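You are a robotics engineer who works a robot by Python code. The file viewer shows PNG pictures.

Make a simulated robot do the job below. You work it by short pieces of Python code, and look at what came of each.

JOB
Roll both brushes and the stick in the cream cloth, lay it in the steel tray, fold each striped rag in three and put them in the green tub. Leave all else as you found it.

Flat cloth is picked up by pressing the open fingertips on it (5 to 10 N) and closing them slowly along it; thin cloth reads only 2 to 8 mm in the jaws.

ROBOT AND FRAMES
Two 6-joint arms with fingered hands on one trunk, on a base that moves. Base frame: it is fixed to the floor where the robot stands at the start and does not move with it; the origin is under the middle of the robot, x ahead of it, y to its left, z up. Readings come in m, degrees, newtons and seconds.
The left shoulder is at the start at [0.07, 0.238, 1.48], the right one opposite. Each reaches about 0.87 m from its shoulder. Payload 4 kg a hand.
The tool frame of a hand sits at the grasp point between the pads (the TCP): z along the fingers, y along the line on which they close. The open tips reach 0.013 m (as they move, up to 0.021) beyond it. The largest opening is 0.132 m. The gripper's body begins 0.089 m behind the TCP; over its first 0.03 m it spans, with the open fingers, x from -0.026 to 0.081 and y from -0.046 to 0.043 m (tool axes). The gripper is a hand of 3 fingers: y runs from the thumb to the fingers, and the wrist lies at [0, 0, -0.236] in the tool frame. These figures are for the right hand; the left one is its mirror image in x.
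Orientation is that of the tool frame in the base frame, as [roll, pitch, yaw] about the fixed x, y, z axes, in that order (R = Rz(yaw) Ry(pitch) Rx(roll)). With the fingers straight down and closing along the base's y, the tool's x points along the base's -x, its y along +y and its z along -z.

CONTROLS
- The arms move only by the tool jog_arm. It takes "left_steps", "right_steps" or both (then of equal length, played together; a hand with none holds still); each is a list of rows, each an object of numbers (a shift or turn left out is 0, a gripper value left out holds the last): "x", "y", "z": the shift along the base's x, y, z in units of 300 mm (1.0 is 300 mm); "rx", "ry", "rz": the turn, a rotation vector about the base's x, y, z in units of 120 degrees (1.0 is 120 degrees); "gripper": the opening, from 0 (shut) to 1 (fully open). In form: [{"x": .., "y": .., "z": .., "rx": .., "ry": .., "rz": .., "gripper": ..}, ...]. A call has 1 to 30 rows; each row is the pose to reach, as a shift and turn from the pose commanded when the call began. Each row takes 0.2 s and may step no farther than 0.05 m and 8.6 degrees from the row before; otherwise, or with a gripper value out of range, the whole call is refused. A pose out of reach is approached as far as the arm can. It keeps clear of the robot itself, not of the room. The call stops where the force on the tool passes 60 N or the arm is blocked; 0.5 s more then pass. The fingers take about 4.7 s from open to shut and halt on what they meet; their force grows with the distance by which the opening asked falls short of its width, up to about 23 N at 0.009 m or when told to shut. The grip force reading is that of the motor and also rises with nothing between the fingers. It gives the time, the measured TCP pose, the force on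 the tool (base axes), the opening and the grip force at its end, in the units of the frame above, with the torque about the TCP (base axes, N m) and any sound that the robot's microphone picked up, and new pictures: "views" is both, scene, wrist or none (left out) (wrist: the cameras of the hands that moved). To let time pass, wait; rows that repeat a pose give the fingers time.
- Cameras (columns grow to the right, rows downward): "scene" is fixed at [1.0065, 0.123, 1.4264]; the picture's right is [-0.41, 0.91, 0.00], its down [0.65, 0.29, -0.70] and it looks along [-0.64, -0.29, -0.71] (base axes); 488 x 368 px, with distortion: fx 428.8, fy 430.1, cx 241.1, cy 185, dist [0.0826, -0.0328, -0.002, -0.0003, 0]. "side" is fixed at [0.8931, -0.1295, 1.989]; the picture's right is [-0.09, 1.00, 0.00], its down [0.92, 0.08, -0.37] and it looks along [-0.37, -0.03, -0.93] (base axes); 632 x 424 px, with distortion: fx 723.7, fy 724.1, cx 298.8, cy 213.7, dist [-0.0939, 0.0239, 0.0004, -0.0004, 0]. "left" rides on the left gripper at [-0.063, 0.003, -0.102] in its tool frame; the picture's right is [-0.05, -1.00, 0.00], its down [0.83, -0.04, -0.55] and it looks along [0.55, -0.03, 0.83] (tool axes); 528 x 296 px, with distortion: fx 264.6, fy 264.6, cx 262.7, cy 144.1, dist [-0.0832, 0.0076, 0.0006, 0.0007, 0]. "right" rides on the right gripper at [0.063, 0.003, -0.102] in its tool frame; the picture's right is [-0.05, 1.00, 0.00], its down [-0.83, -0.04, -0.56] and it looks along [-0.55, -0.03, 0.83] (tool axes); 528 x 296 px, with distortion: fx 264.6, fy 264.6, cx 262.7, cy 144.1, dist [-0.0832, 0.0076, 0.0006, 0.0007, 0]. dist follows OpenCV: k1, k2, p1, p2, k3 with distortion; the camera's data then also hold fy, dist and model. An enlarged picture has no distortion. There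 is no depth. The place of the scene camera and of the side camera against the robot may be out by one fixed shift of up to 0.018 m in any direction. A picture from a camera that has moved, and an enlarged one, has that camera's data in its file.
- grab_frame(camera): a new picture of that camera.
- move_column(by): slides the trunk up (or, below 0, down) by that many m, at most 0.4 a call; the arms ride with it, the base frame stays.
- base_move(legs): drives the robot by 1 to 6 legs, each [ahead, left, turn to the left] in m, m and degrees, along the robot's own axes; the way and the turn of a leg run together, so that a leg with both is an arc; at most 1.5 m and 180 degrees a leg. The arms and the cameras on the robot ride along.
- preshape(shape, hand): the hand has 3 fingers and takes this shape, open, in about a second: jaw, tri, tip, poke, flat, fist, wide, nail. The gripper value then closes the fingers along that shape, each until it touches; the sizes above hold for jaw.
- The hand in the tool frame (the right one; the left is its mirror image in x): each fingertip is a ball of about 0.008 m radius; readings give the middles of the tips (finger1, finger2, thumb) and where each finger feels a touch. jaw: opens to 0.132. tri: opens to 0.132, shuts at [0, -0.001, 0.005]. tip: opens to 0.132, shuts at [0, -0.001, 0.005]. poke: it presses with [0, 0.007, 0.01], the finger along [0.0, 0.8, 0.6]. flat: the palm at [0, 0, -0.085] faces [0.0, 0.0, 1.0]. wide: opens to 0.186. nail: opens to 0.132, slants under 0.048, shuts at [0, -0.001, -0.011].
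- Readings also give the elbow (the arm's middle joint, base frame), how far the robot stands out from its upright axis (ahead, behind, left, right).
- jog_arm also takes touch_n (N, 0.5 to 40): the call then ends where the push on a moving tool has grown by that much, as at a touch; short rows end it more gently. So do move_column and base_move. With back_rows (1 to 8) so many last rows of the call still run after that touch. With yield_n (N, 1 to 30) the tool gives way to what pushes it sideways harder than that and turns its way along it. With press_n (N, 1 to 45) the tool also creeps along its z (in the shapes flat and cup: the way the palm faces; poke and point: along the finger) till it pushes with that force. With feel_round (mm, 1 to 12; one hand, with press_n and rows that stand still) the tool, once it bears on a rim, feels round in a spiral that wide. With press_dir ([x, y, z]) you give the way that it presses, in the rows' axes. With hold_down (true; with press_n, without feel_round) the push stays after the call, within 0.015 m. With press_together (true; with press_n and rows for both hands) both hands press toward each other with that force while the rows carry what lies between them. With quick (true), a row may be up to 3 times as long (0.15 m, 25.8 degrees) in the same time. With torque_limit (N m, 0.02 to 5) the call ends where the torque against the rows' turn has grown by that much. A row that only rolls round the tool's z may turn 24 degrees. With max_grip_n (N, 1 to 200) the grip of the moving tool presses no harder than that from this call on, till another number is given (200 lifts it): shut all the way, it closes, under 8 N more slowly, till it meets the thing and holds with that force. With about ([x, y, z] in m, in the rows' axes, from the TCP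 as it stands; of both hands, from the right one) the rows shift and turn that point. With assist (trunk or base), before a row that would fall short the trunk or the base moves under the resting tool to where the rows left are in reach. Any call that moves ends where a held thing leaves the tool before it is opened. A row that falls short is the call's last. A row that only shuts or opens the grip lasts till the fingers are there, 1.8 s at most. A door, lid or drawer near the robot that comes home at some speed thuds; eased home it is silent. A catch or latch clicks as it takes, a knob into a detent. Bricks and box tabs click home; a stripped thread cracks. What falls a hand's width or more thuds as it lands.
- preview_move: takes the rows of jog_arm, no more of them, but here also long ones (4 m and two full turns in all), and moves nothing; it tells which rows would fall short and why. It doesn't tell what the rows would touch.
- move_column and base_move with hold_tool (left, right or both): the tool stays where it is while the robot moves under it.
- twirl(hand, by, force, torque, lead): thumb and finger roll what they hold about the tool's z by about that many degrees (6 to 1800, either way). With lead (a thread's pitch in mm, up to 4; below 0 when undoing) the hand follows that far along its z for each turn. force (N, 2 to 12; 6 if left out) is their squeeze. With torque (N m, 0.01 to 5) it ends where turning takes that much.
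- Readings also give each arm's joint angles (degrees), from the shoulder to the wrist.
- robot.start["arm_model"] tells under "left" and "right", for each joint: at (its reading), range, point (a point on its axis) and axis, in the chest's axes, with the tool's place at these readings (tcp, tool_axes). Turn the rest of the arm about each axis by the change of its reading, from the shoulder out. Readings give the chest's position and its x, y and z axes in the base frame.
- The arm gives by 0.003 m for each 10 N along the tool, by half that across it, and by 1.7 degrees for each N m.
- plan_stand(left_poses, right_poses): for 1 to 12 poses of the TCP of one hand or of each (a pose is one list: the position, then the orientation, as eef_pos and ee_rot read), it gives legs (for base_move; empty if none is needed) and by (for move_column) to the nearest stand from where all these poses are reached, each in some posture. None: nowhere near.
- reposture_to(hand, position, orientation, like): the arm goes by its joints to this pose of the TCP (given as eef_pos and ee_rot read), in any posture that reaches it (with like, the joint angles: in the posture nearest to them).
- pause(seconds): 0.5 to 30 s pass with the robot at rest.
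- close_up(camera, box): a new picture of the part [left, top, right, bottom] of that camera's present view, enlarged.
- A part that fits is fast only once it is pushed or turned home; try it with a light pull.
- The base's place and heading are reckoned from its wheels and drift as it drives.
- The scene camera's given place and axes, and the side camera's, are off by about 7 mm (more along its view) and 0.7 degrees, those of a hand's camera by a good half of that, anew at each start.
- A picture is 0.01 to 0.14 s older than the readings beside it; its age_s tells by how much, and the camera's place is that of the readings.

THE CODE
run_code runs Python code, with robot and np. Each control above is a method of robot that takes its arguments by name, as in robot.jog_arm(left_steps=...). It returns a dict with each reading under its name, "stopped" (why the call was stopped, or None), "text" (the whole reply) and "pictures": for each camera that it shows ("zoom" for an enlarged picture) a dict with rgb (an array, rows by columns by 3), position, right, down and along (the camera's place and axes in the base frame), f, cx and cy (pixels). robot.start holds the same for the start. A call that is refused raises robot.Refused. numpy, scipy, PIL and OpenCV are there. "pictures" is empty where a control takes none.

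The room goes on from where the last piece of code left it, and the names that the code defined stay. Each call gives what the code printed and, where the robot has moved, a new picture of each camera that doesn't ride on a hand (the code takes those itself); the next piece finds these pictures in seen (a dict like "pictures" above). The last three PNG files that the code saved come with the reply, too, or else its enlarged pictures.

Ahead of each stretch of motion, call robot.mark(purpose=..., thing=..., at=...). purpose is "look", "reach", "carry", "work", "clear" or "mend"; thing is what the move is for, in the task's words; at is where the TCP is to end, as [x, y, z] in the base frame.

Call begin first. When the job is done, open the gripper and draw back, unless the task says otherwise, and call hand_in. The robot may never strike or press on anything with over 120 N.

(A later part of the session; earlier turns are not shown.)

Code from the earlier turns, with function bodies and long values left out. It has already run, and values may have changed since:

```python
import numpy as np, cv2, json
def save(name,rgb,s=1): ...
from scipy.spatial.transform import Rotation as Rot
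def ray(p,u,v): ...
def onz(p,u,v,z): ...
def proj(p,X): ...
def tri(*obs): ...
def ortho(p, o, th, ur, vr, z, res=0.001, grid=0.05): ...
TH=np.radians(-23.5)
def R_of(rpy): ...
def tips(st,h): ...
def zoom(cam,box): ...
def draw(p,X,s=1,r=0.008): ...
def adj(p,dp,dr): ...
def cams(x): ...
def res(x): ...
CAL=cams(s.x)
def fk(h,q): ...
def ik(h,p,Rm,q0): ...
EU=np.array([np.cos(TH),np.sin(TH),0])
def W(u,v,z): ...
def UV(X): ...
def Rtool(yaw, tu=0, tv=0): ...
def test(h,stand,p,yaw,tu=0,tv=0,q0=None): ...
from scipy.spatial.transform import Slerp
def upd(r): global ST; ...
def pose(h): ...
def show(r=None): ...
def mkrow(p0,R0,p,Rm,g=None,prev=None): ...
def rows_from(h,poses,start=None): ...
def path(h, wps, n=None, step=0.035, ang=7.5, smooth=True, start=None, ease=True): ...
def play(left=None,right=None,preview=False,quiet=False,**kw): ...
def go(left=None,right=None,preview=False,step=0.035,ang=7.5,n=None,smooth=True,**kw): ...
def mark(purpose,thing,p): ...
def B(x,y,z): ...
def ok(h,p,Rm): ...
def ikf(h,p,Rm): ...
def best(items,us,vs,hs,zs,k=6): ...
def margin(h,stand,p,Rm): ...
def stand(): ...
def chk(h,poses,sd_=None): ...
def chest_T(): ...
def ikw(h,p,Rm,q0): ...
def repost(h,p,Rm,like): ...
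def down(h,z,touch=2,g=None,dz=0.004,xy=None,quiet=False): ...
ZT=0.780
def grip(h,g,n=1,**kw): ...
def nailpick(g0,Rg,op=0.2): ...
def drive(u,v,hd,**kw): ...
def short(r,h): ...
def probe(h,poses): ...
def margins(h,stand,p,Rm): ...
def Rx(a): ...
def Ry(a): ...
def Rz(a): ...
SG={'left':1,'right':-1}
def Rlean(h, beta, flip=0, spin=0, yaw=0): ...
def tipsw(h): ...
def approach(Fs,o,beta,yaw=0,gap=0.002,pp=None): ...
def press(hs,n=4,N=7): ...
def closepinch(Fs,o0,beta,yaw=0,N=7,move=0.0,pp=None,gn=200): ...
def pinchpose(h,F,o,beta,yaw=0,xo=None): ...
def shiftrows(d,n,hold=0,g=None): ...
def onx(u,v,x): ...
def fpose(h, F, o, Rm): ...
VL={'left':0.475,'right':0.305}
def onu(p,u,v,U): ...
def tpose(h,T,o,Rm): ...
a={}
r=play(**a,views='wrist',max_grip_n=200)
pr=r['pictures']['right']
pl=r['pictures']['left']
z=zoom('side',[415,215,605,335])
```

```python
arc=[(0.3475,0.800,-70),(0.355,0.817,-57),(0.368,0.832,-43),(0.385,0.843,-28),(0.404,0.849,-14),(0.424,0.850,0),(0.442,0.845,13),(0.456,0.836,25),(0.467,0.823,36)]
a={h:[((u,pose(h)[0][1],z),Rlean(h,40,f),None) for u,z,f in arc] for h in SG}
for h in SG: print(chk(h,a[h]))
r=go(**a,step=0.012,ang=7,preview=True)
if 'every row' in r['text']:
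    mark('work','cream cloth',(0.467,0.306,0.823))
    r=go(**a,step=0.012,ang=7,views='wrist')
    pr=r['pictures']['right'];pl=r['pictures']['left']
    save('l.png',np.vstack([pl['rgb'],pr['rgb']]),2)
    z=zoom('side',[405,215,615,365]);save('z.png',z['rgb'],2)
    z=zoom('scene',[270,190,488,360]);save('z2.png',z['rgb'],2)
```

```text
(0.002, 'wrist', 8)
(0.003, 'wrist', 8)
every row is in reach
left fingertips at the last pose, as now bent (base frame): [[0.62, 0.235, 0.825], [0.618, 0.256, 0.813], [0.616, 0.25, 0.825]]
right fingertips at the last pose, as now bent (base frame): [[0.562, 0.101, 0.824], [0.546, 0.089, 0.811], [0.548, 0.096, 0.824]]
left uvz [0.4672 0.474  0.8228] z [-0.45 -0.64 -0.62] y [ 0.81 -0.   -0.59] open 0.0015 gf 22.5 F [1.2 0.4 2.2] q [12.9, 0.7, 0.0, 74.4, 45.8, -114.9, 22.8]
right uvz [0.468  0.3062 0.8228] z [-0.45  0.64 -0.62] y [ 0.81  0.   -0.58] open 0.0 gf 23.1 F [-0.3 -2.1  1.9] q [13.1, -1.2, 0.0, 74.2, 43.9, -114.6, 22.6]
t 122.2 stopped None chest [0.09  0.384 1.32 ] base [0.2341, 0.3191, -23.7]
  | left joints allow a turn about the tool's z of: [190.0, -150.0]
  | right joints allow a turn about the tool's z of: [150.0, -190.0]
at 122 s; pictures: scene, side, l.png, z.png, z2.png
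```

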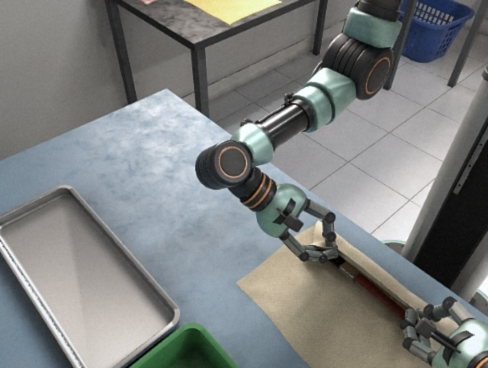

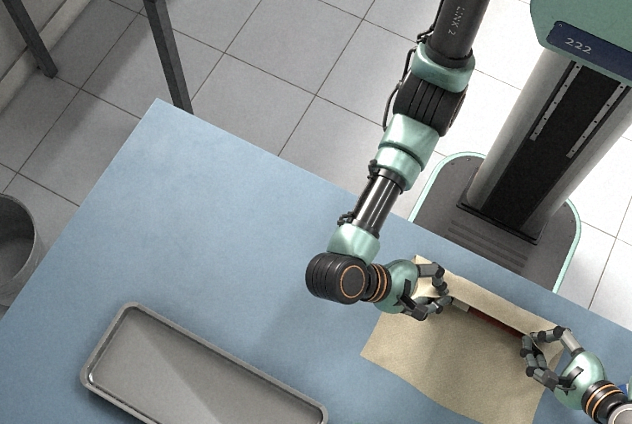

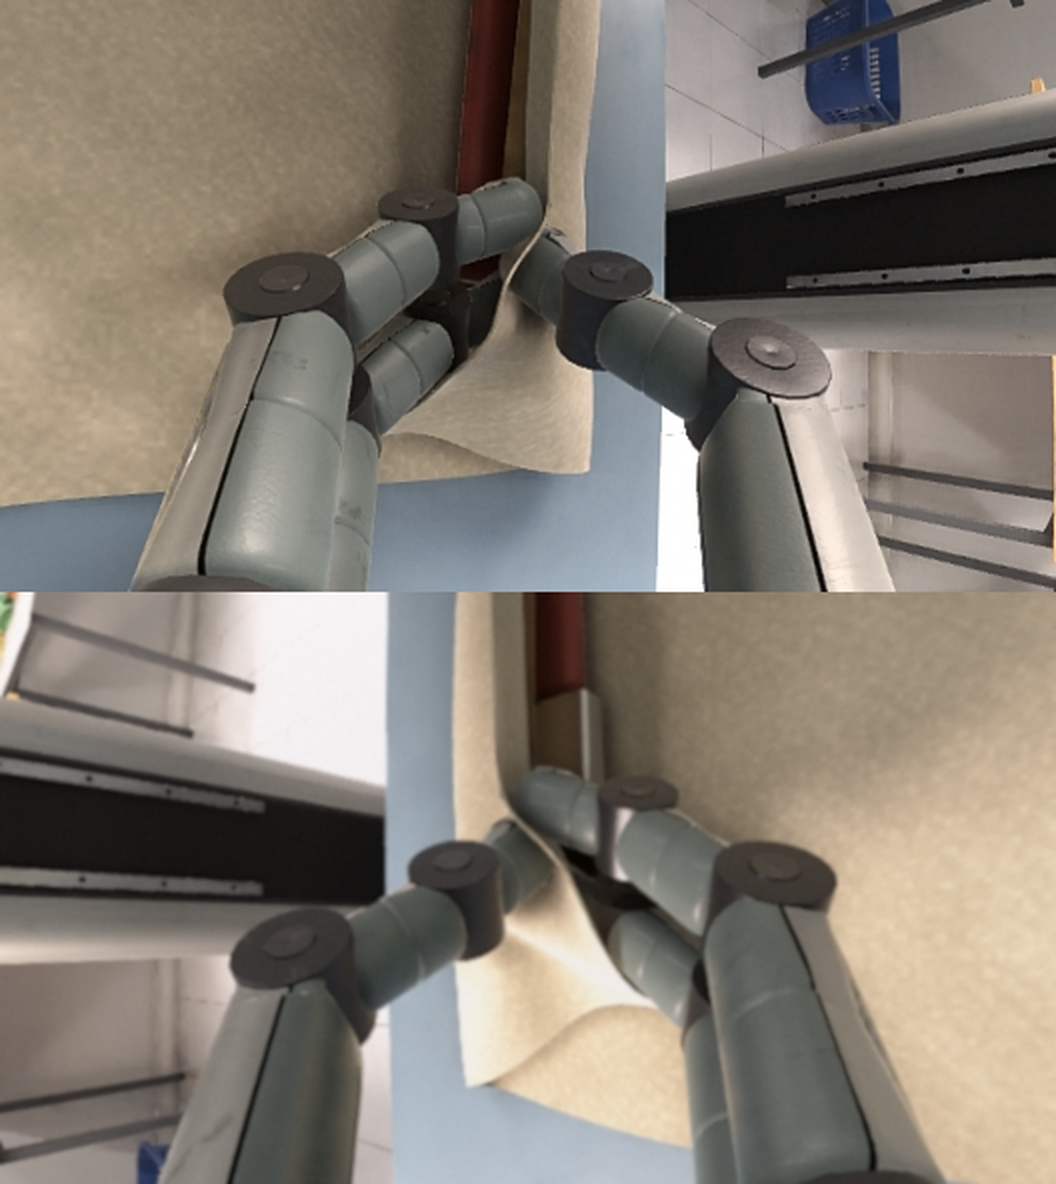

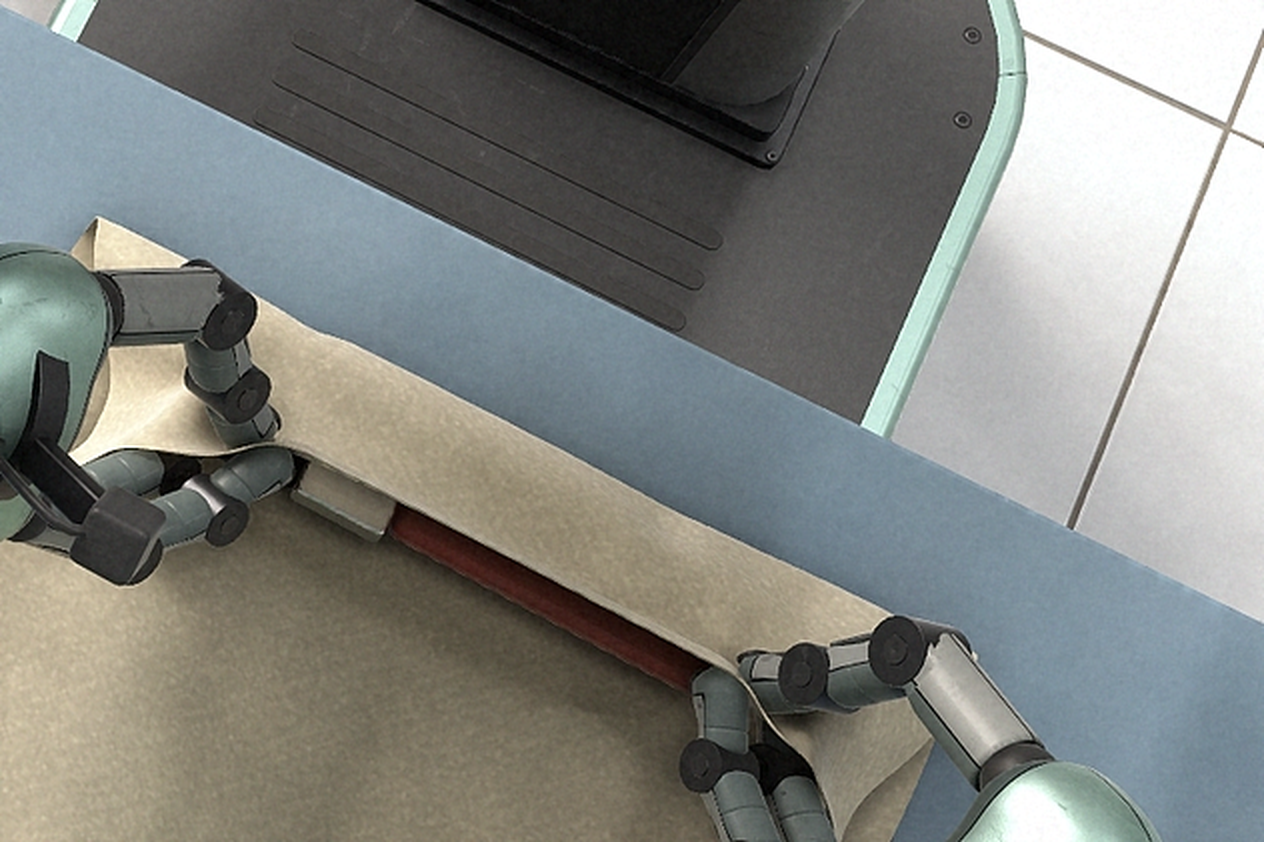

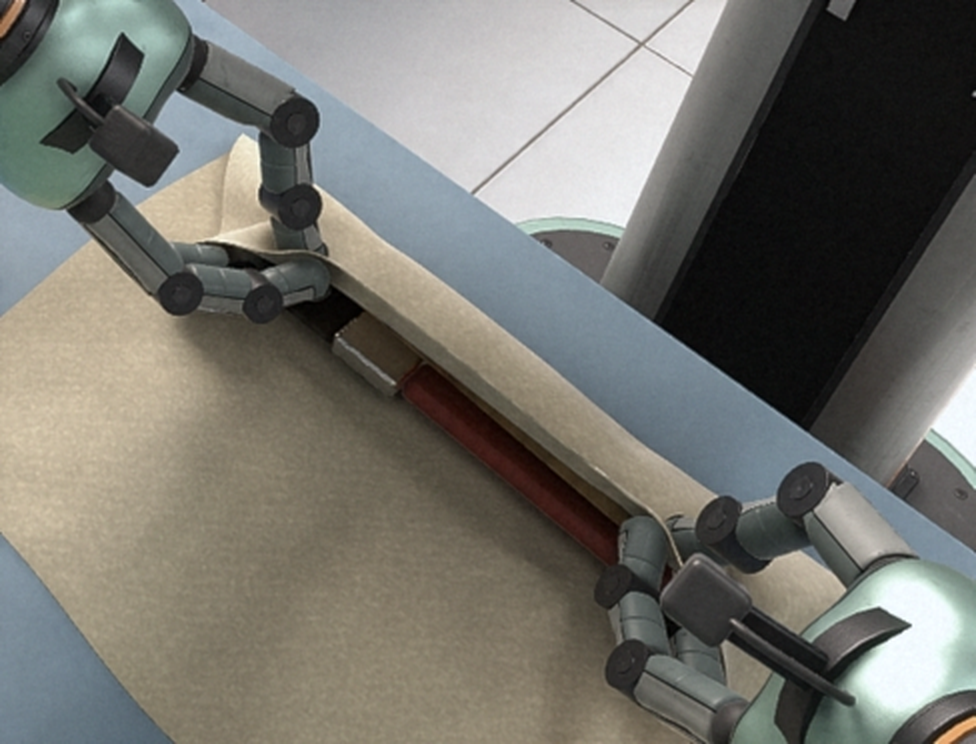

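```python
a={}
for h in SG:
    v=pose(h)[0][1];s=SG[h]
    a[h]=[((0.472,v,0.8185),Rlean(h,40,34),None),((0.474,v,0.8165),Rlean(h,40,33),0.06),((0.474,v,0.8185),Rlean(h,40,33),0.10),((0.475,v,0.8205),Rlean(h,40,33),0.14),((0.480,v,0.8225),Rlean(h,40,33),0.17),
          ((0.490,v+s*0.002,0.824),Rlean(h,40,31),0.2),((0.503,v+s*0.005,0.826),Rlean(h,39,27),0.22),((0.518,v+s*0.01,0.830),Rlean(h,38,22),0.25),((0.533,v+s*0.016,0.835),Rlean(h,36,17),0.29)]
    a[h]=[(np.array(p),R_,g) for p,R_,g in a[h]];print(chk(h,a[h]))
r=play(**a,preview=True)
if 'every row' in r['text']:
    mark('clear','cream cloth',(0.533,0.29,0.835))
    r=play(**a,views='wrist')
    pr=r['pictures']['right'];pl=r['pictures']['left']
    save('l.png',np.vstack([pl['rgb'],pr['rgb']]),2)
    z=zoom('side',[345,215,615,424]);save('z.png',z['rgb'],2)
    save('o1.png',np.hstack([ortho(pl,[0,0],TH,(0.35,0.68),(0.385,0.585),ZT+0.001,res=0.0004,grid=0.02),ortho(pr,[0,0],TH,(0.35,0.68),(0.185,0.385),ZT+0.001,res=0.0004,grid=0.02)]))
```

```text
(0.008, 'wrist', 0)
(0.008, 'wrist', 0)
every row is in reach
left fingertips at the last pose, as now bent (base frame): [[0.686, 0.224, 0.838], [0.688, 0.244, 0.825], [0.683, 0.238, 0.836]]
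right fingertips at the last pose, as now bent (base frame): [[0.615, 0.062, 0.837], [0.602, 0.046, 0.824], [0.603, 0.055, 0.835]]
left uvz [0.5342 0.4901 0.8352] z [-0.23 -0.59 -0.78] y [ 0.96  0.   -0.29] open 0.036 gf 0.0 F [1.  1.1 2. ] q [15.2, 1.2, 0.0, 80.4, 39.2, -107.8, 13.4]
right uvz [0.5324 0.2898 0.8356] z [-0.24  0.59 -0.77] y [ 0.96 -0.   -0.29] open 0.0387 gf 0.2 F [-0.5 -1.5  1.5] q [15.2, -0.7, 0.0, 80.3, 37.6, -107.9, 13.7]
t 124.6 stopped None chest [0.09  0.384 1.32 ] base [0.234, 0.3191, -23.7]
  | left joints allow a turn about the tool's z of: [180.0, -150.0]
  | right joints allow a turn about the tool's z of: [150.0, -180.0]
at 125 s; pictures: scene, side, l.png, z.png, o1.png
```

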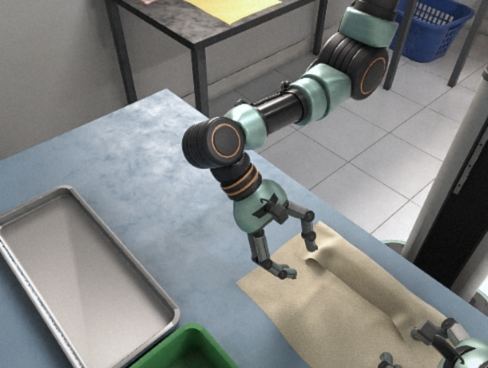

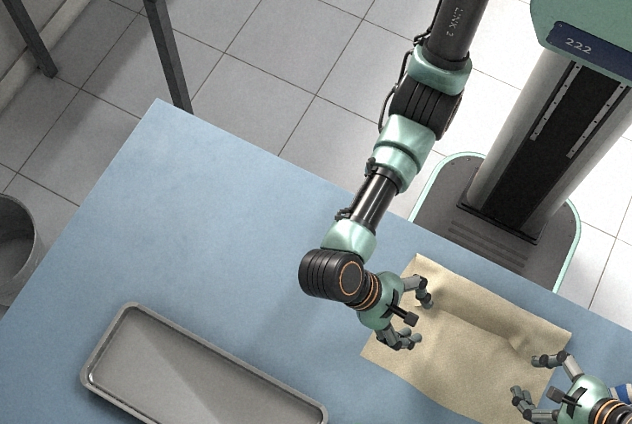

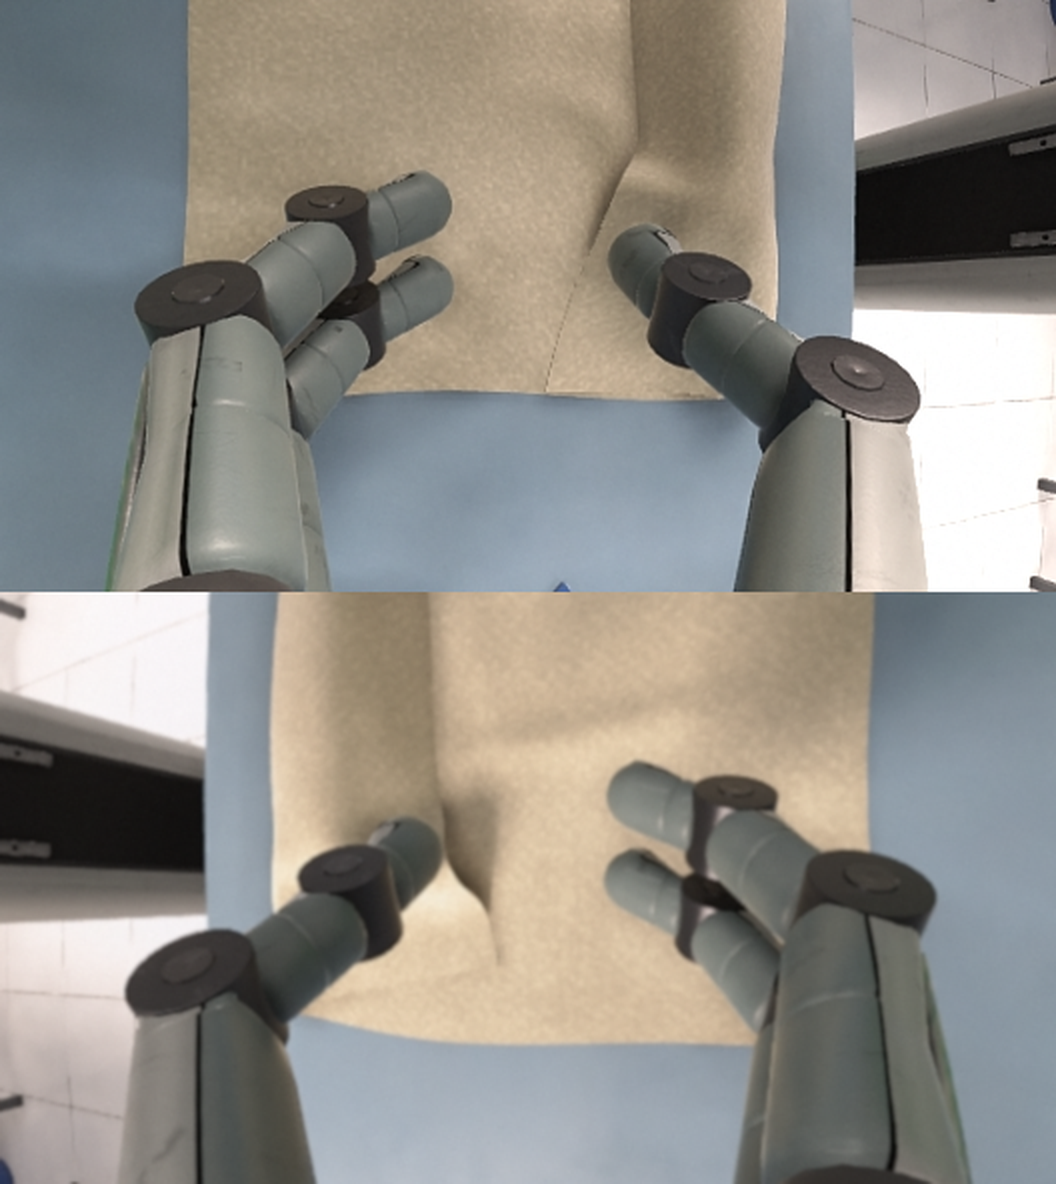

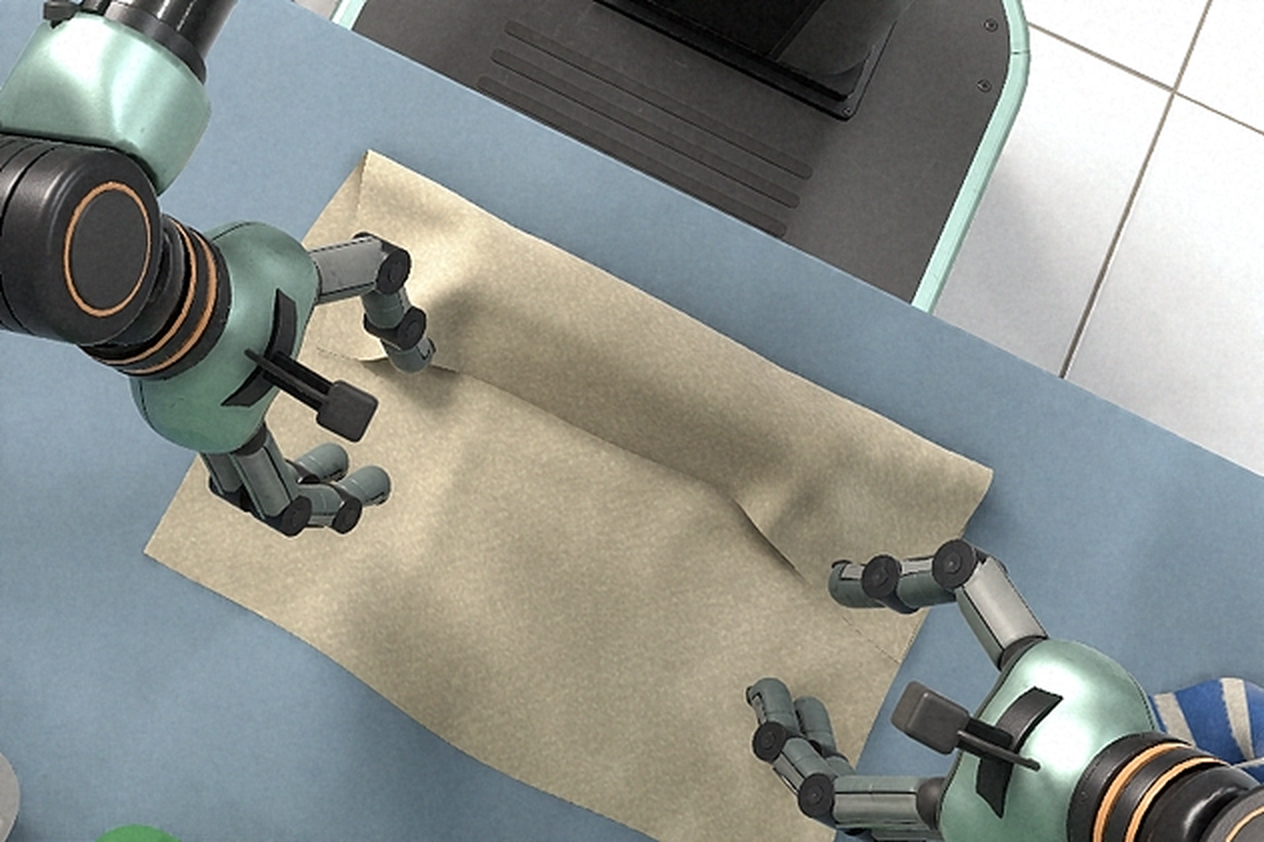

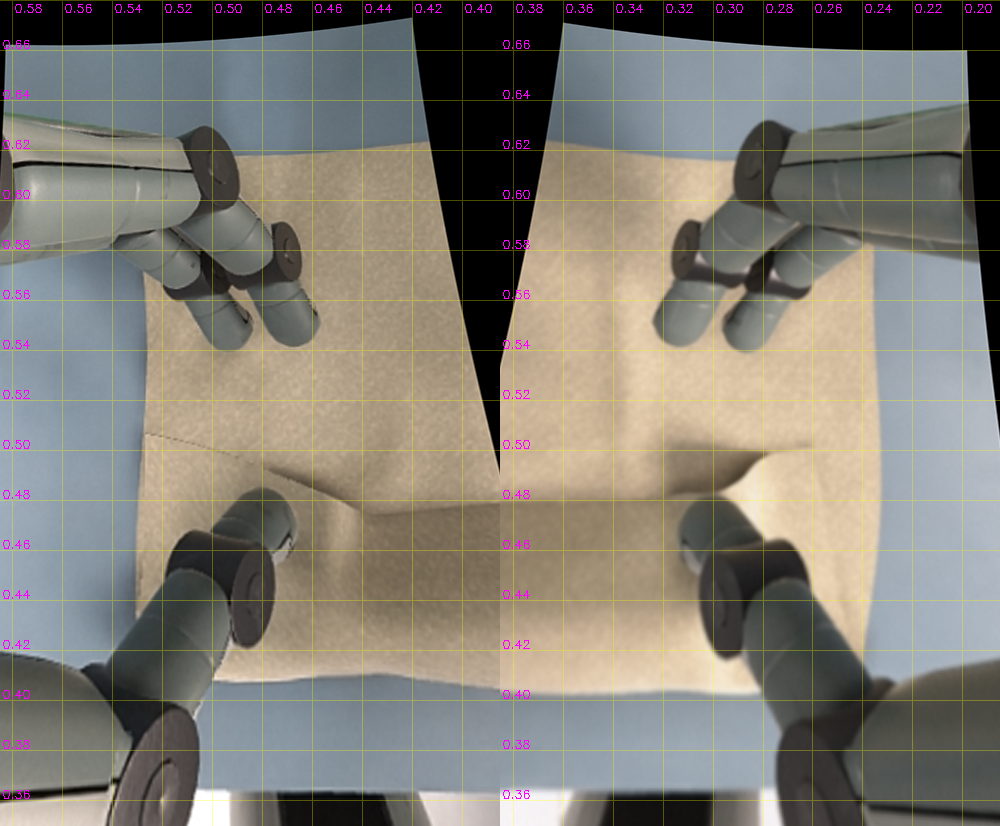

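```python
FF={'left':np.array([0.607,0.509,0.7875]),'right':np.array([0.605,0.257,0.7875])}
a={}
for h in SG:
    F0=tipsw(h)[1];R0=pose(h)[1];R1=Rlean(h,30,1,0,-20);sl=Slerp([0,1],Rot.from_matrix([R0,R1]));ps=[];n=18
    for i in range(n):
        t=(i+1)/n;o=min(0.132,0.038+0.0056*(i+1));Rm=sl(min(1,t*1.15)).as_matrix()
        F=F0+(FF[h]-F0)*min(1,t*1.3);F[2]=np.interp(t,[0,0.6,1],[F0[2],0.812,0.7915])
        p=fpose(h,F,o,Rm);ps.append((p,Rm,o/0.132))
        if h=='right' and i%3==2: print(F.round(3),(p+Rm@[0,-0.009-o/2,0.004]).round(3))
    a[h]=ps;print(chk(h,ps))
r=play(**a,preview=True)
if 'every row' in r['text']:
    mark('reach','cream cloth',a['right'][-1][0])
    play(**a,quiet=True)
    r=press(['left','right'],5,5)
    print(tipsw('left').round(4),tipsw('right').round(4))
    z=zoom('side',[345,300,505,424]);save('z.png',z['rgb'],2)
    pl=robot.grab_frame(camera='left')['pictures']['left'];pr=robot.grab_frame(camera='right')['pictures']['right']
    save('l.png',np.vstack([pl['rgb'],pr['rgb']]),2)
```

```text
(0.028, 'wrist', 5)
[0.566 0.277 0.816] [0.498 0.282 0.841]
[0.577 0.271 0.814] [0.491 0.269 0.838]
[0.588 0.266 0.813] [0.484 0.255 0.834]
[0.598 0.26  0.809] [0.479 0.238 0.825]
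[0.605 0.257 0.8  ] [0.471 0.221 0.811]
[0.605 0.257 0.792] [0.462 0.215 0.801]
(0.027, 'wrist', 5)
every row is in reach
left fingertips at the last pose, as now bent (base frame): [[0.71, 0.242, 0.804], [0.724, 0.257, 0.792], [0.678, 0.288, 0.8]]
right fingertips at the last pose, as now bent (base frame): [[0.612, 0.018, 0.804], [0.61, -0.003, 0.792], [0.556, 0.011, 0.8]]
left uvz [0.5347 0.5268 0.7997] z [-0.19 -0.47 -0.86] y [ 0.94 -0.34 -0.02] open 0.1318 gf 0.0 F [0.3 1.  2.6] q [13.3, 2.3, 0.0, 80.2, 30.8, -103.8, -15.6]
right uvz [0.5329 0.2391 0.7993] z [-0.19  0.47 -0.86] y [ 0.94  0.34 -0.02] open 0.1321 gf 0.0 F [-0.5 -1.   3.4] q [13.1, 2.3, 0.0, 80.4, 30.9, -103.9, -15.6]
t 130.2 stopped None chest [0.089 0.384 1.32 ] base [0.234, 0.3191, -23.7]
  | left joints allow a turn about the tool's z of: [150.0, -180.0]
  | right joints allow a turn about the tool's z of: [180.0, -150.0]
[[0.5997 0.4888 0.7995]
 [0.6065 0.5092 0.7883]
 [0.4636 0.5503 0.7975]] [[0.5976 0.2767 0.7991]
 [0.606  0.2569 0.7881]
 [0.4614 0.2154 0.7972]]
at 130 s; pictures: scene, side, z.png, l.png
```

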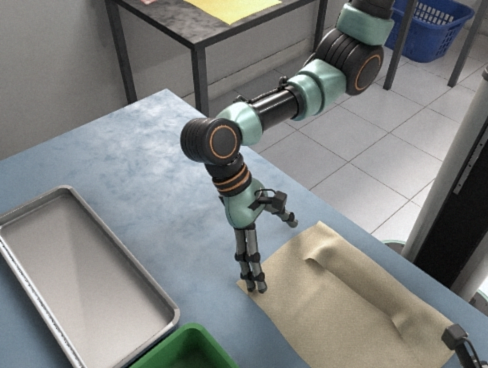

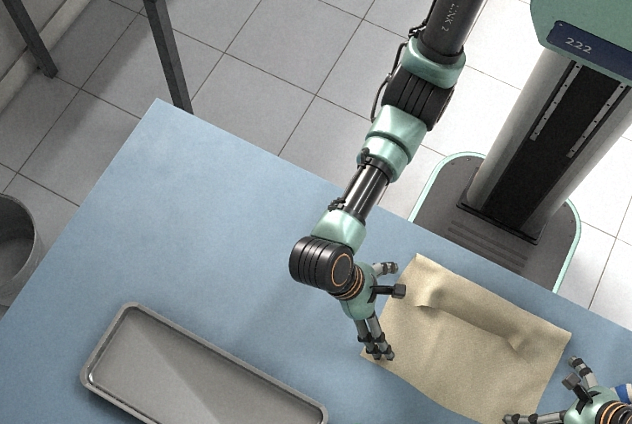

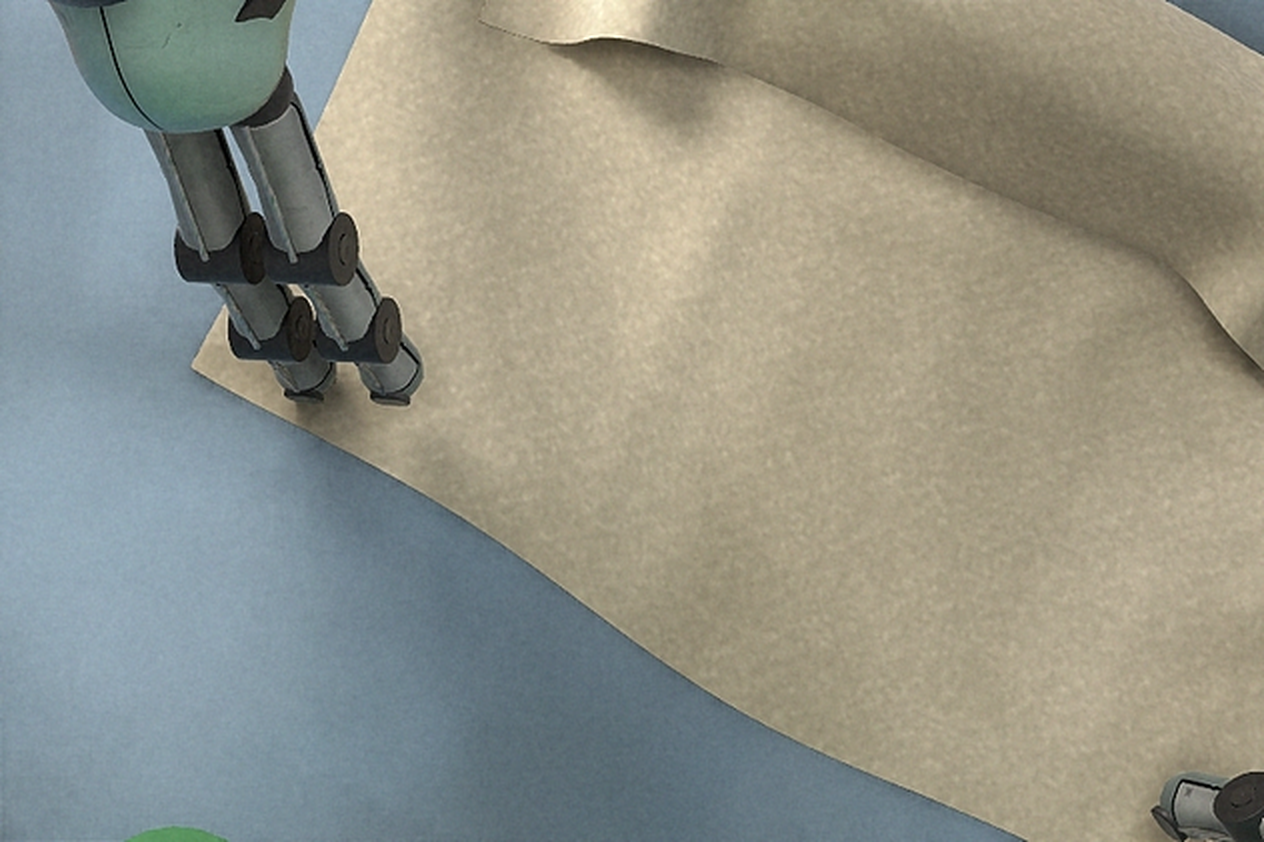

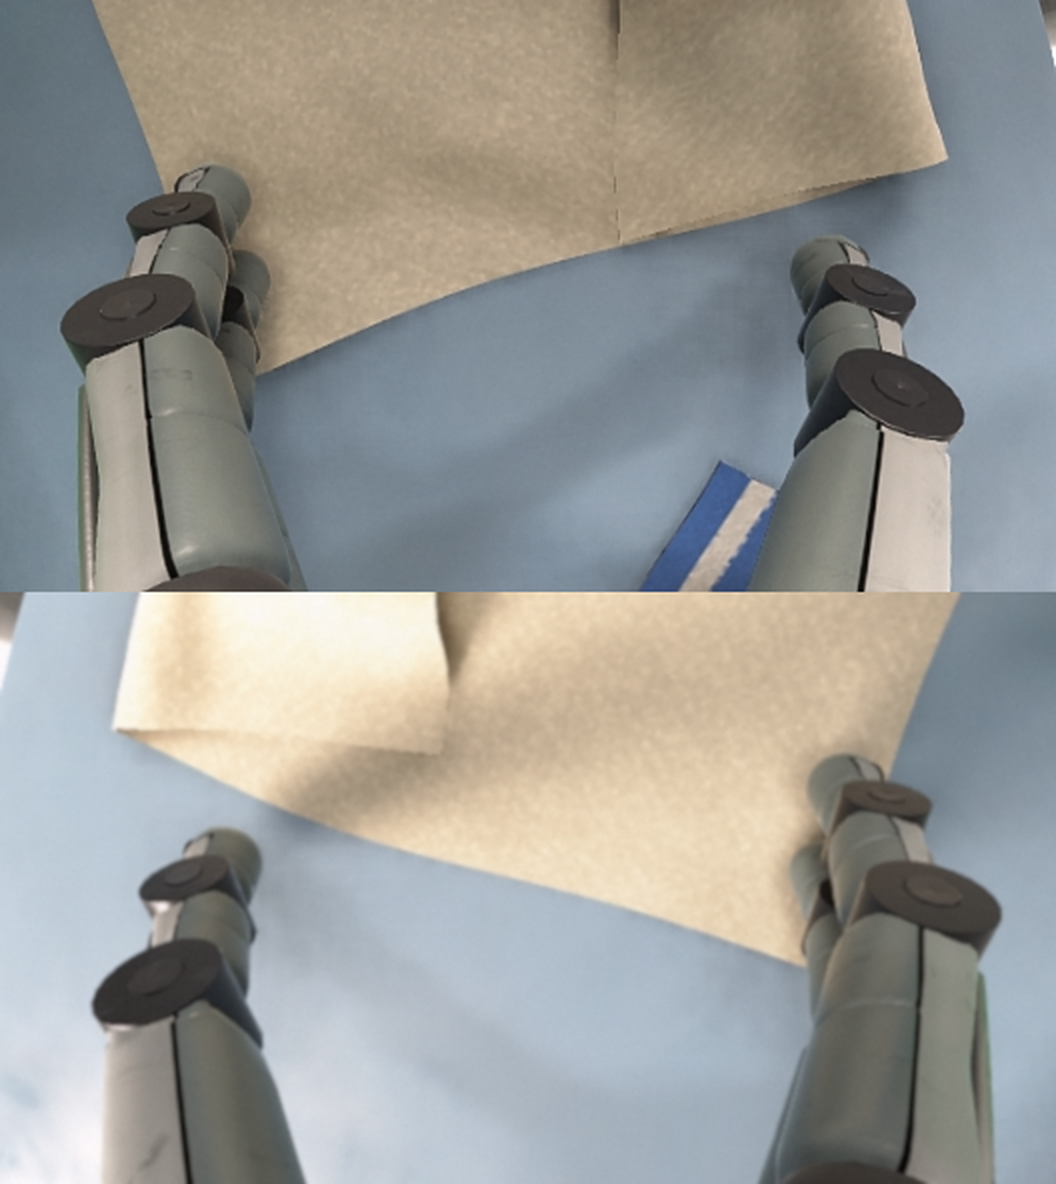

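```python
mark('work','cream cloth',(0.498,0.239,0.799))
rows=[{'x':0.0}]+shiftrows([-0.036,0,0],7)
r=upd(robot.jog_arm(left_steps=rows,right_steps=rows,press_n=4,press_dir=[0,0,-1],views='wrist'));show(r)
pr=r['pictures']['right'];pl=r['pictures']['left']
print(tipsw('left').round(4),tipsw('right').round(4))
save('l.png',np.vstack([pl['rgb'],pr['rgb']]),2)
z=zoom('scene',[220,200,440,368]);save('z.png',z['rgb'],2)
```

```text
left uvz [0.4987 0.5268 0.7986] z [-0.18 -0.47 -0.87] y [ 0.94 -0.34 -0.01] open 0.1318 gf 0.0 F [1.6 0.9 4.7] q [6.5, 2.6, 0.0, 88.6, 31.5, -104.8, -14.6]
right uvz [0.4971 0.2394 0.7987] z [-0.18  0.47 -0.87] y [ 0.94  0.34 -0.01] open 0.1321 gf 0.1 F [ 0.2 -1.   4.5] q [6.4, 2.7, 0.0, 88.7, 31.6, -104.9, -14.6]
t 132.3 stopped None chest [0.089 0.384 1.32 ] base [0.2341, 0.3191, -23.7]
  | left_touch: [-, [0.0163, 0.0793, 0.0103], -]
  | right_touch: [-, [-0.0157, 0.079, 0.0109], -]
  | left joints allow a turn about the tool's z of: [150.0, -180.0]
  | right joints allow a turn about the tool's z of: [180.0, -150.0]
[[0.5637 0.4889 0.7989]
 [0.571  0.5094 0.7878]
 [0.4276 0.5504 0.7959]] [[0.5619 0.2769 0.799 ]
 [0.5703 0.257  0.788 ]
 [0.4256 0.2158 0.7961]]
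at 132 s; pictures: scene, side, l.png, z.png
```

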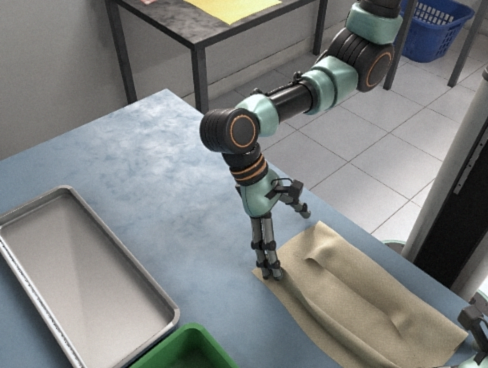

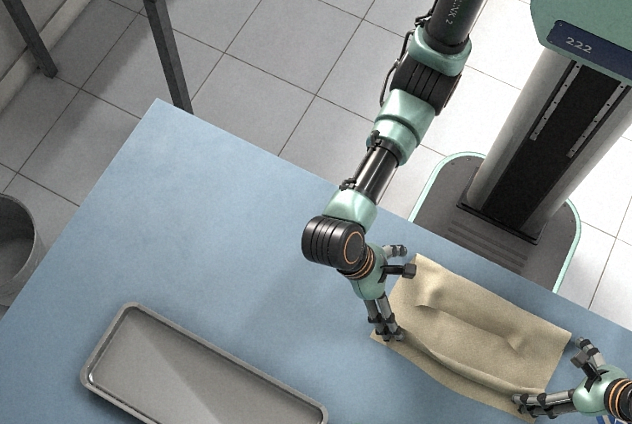

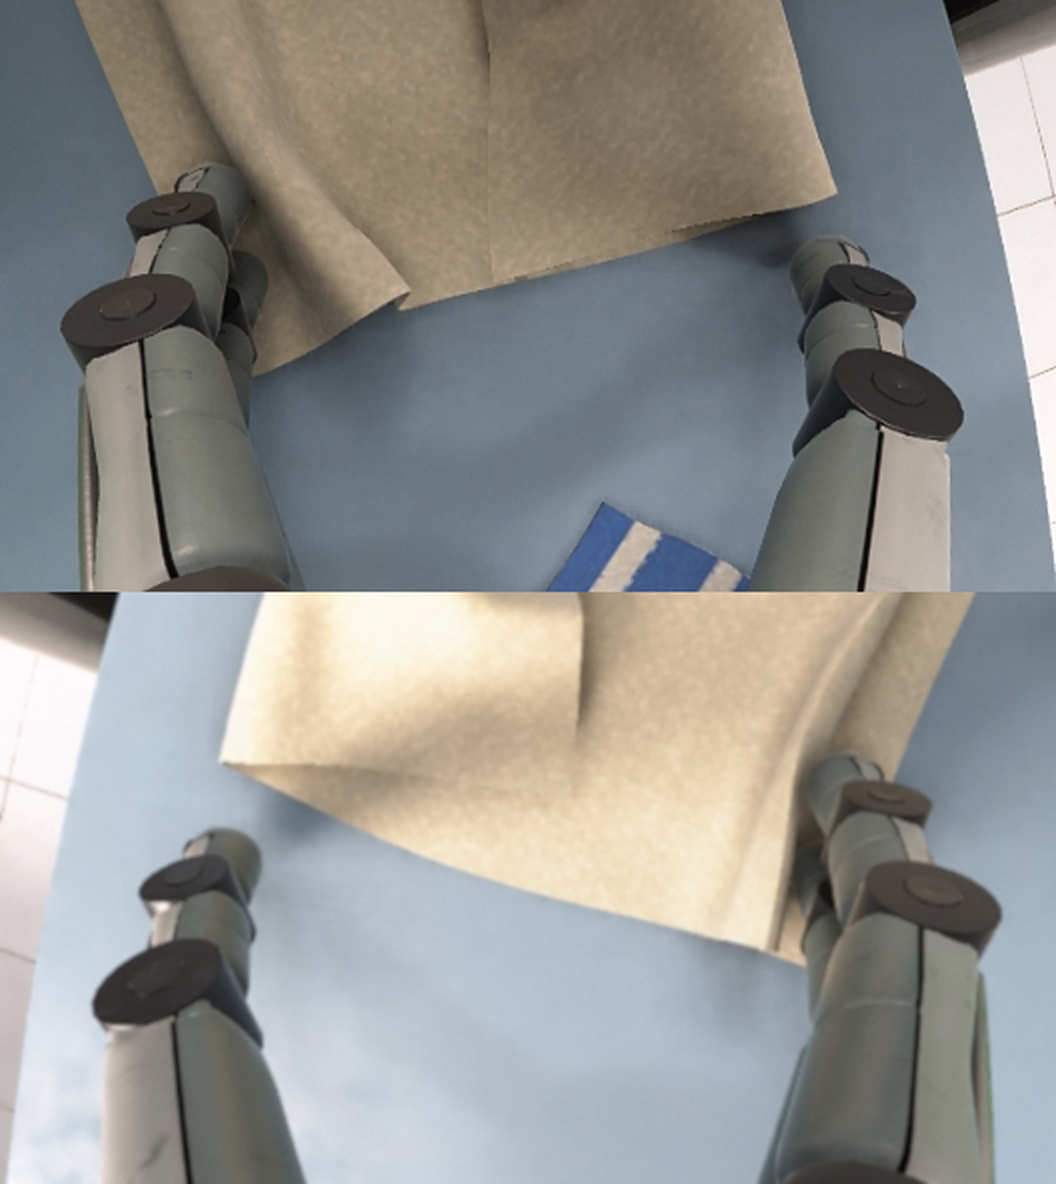

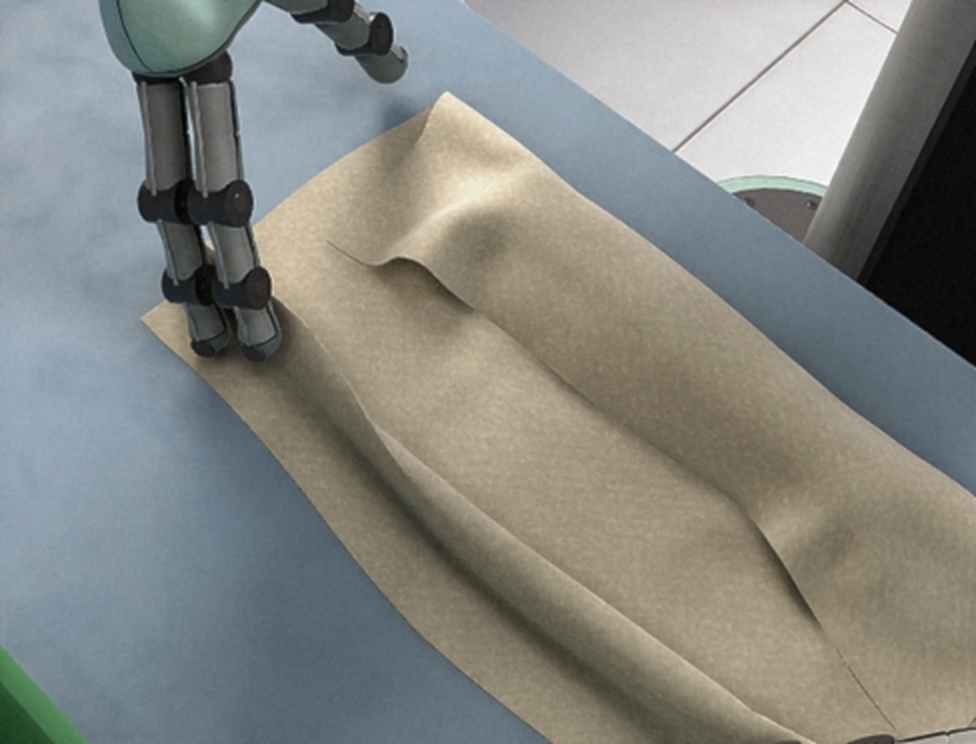

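```python
F1={h:tipsw(h)[1] for h in SG}
def ruckpose(h,F,o):
    yaw=np.interp(o,[0.06,0.132],[0,-20]);xo=np.interp(o,[0.04,0.06],[0.009,0]);fl=np.interp(o,[0.06,0.132],[0,1])
    Rm=Rlean(h,30,fl,np.degrees(np.arctan2(xo,0.017+max(o,0.006))),yaw)
    Fz=np.interp(o,[0.03,0.06,0.09,0.11,0.132],[0.791,0.7905,0.7899,0.7893,0.7887])
    return fpose(h,(F[0],F[1],Fz),o,Rm),Rm
rows={}
for h in SG:
    p0,R0=pose(h);ps=[]
    for o in np.linspace(0.132,0.04,19)[1:]:
        p,Rm=ruckpose(h,F1[h],o);ps.append((p,Rm,o/0.132))
    print(chk(h,ps));rows[h+'_steps']=rows_from(h,ps,(p0-[0,0,0.0007],R0))
r=upd(robot.jog_arm(**rows,views='wrist'));show(r)
pr=r['pictures']['right'];pl=r['pictures']['left']
print(tipsw('left').round(4),tipsw('right').round(4))
save('l.png',np.vstack([pl['rgb'],pr['rgb']]),2)
z=zoom('scene',[220,200,440,368]);save('z.png',z['rgb'],2)
```

```text
(0.043, 'wrist', 0)
(0.042, 'wrist', 0)
left uvz [0.5413 0.5059 0.7986] z [-0.01 -0.5  -0.86] y [ 0.99 -0.14  0.07] open 0.0387 gf 0.0 F [1.  0.8 1.7] q [6.6, 0.6, 0.0, 88.5, 30.9, -94.7, -6.4]
right uvz [0.5407 0.2609 0.7984] z [-0.01  0.5  -0.87] y [0.99 0.13 0.07] open 0.0381 gf 0.2 F [-0.6 -1.   1. ] q [6.7, 0.4, 0.0, 88.5, 30.3, -94.9, -6.2]
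t 136.4 stopped None chest [0.089 0.384 1.32 ] base [0.2341, 0.3191, -23.7]
  | left joints allow a turn about the tool's z of: [160.0, -170.0]
  | right joints allow a turn about the tool's z of: [170.0, -160.0]
[[0.5662 0.4897 0.8022]
 [0.5693 0.5097 0.7904]
 [0.5142 0.5077 0.793 ]] [[0.5655 0.2772 0.8022]
 [0.5679 0.2571 0.7896]
 [0.5126 0.2586 0.7931]]
at 136 s; pictures: scene, side, l.png, z.png
```

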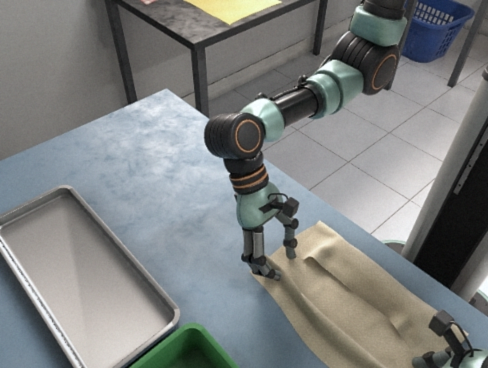

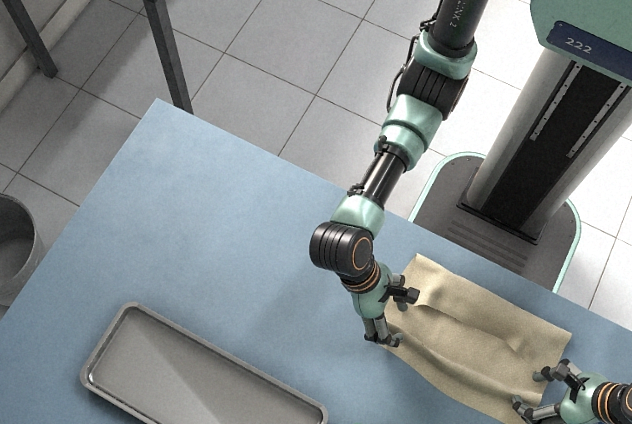

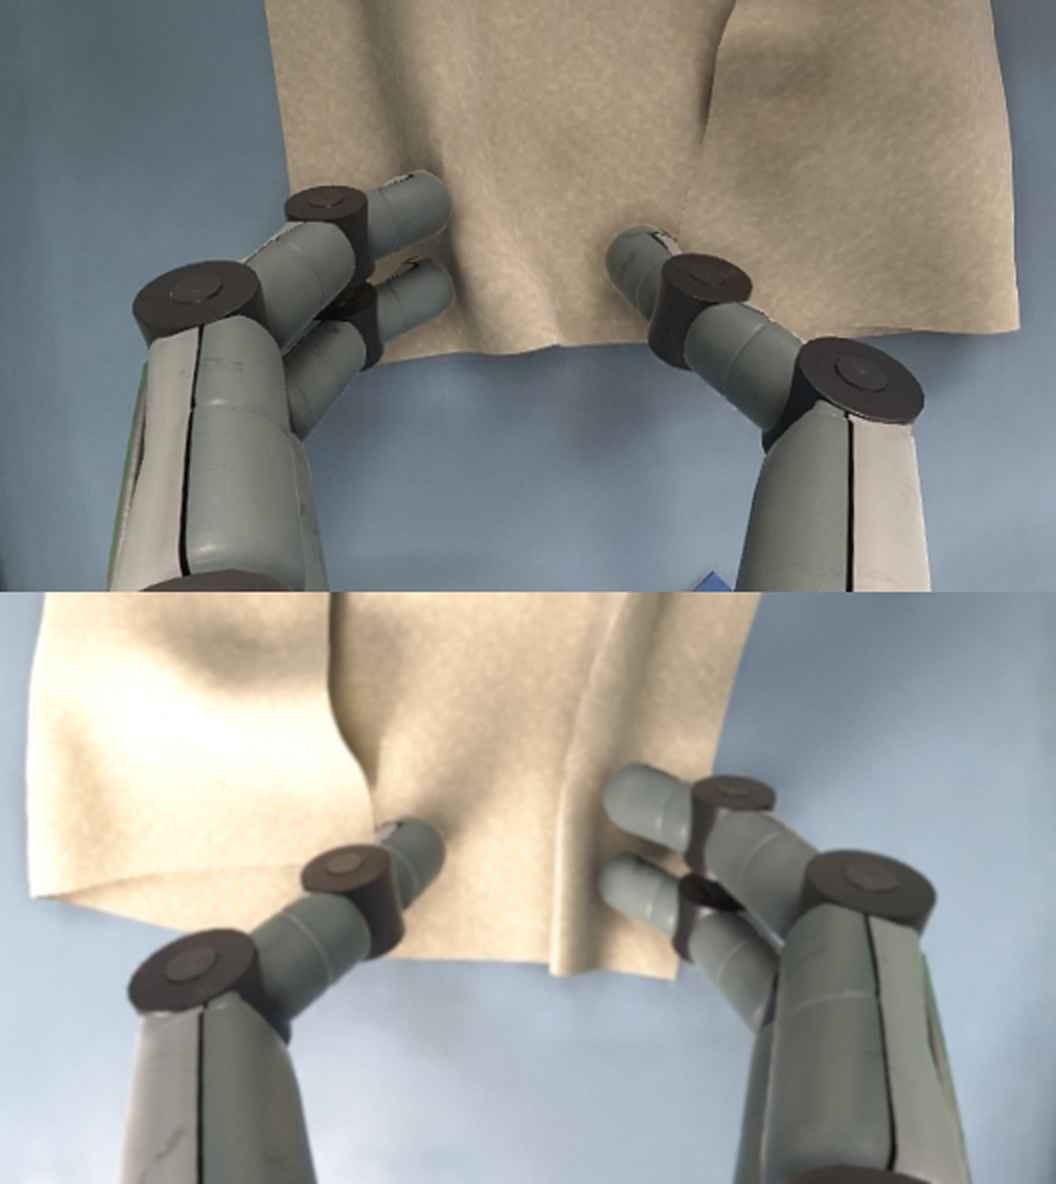

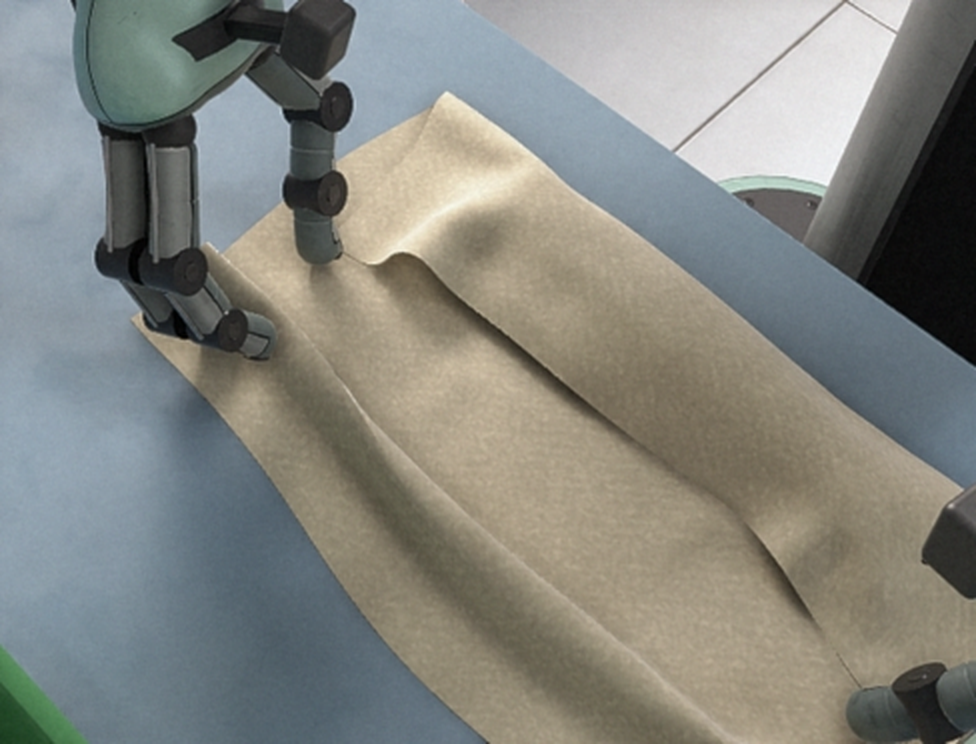

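```python
a={}
for h in SG:
    F0=tipsw(h)[1];ps=[];dF=-0.009 if h=='left' else -0.005
    for o in[0.034,0.0285,0.023,0.0175,0.012,0.0065,0.002,0.002,0.002,0.002]:
        Rm=Rlean(h,30,0,np.degrees(np.arctan2(0.0098,0.017+max(o,0.008))),0)
        F=np.array([F0[0]+dF*(0.04-o)/0.038,F0[1],0.7905])
        ps.append((fpose(h,F,o,Rm),Rm,o/0.132 if o>0.0121 else 0))
    a[h]=ps
r=play(**a,views='wrist')
pr=r['pictures']['right'];pl=r['pictures']['left']
print(tipsw('left').round(4),tipsw('right').round(4))
save('l.png',np.vstack([pl['rgb'],pr['rgb']]),2)
z=zoom('scene',[220,200,440,368]);save('z.png',z['rgb'],2)
```

```text
left uvz [0.548  0.5049 0.7999] z [ 0.   -0.5  -0.87] y [ 0.93 -0.31  0.18] open 0.0 gf 22.8 F [1.9 0.5 4.2] q [7.5, 0.3, 0.0, 87.7, 30.3, -94.3, -18.8]
right uvz [0.5509 0.2618 0.7998] z [ 0.    0.5  -0.87] y [0.93 0.32 0.19] open 0.0 gf 22.5 F [ 0.3 -0.2  4.6] q [8.2, 0.4, 0.0, 86.8, 30.5, -94.2, -19.5]
t 139.0 stopped None chest [0.089 0.384 1.32 ] base [0.2341, 0.3191, -23.7]
  | left_touch: [-, [0.0156, 0.0049, 0.0144], -]
  | right_touch: [-, [-0.0156, 0.004, 0.0141], -]
  | left joints allow a turn about the tool's z of: [150.0, -190.0]
  | right joints allow a turn about the tool's z of: [190.0, -150.0]
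[[0.5457 0.4918 0.8009]
 [0.5595 0.5092 0.7904]
 [0.5431 0.5035 0.7945]] [[0.5515 0.2763 0.8012]
 [0.5605 0.2567 0.7902]
 [0.5461 0.2622 0.7947]]
at 139 s; pictures: scene, side, l.png, z.png
```

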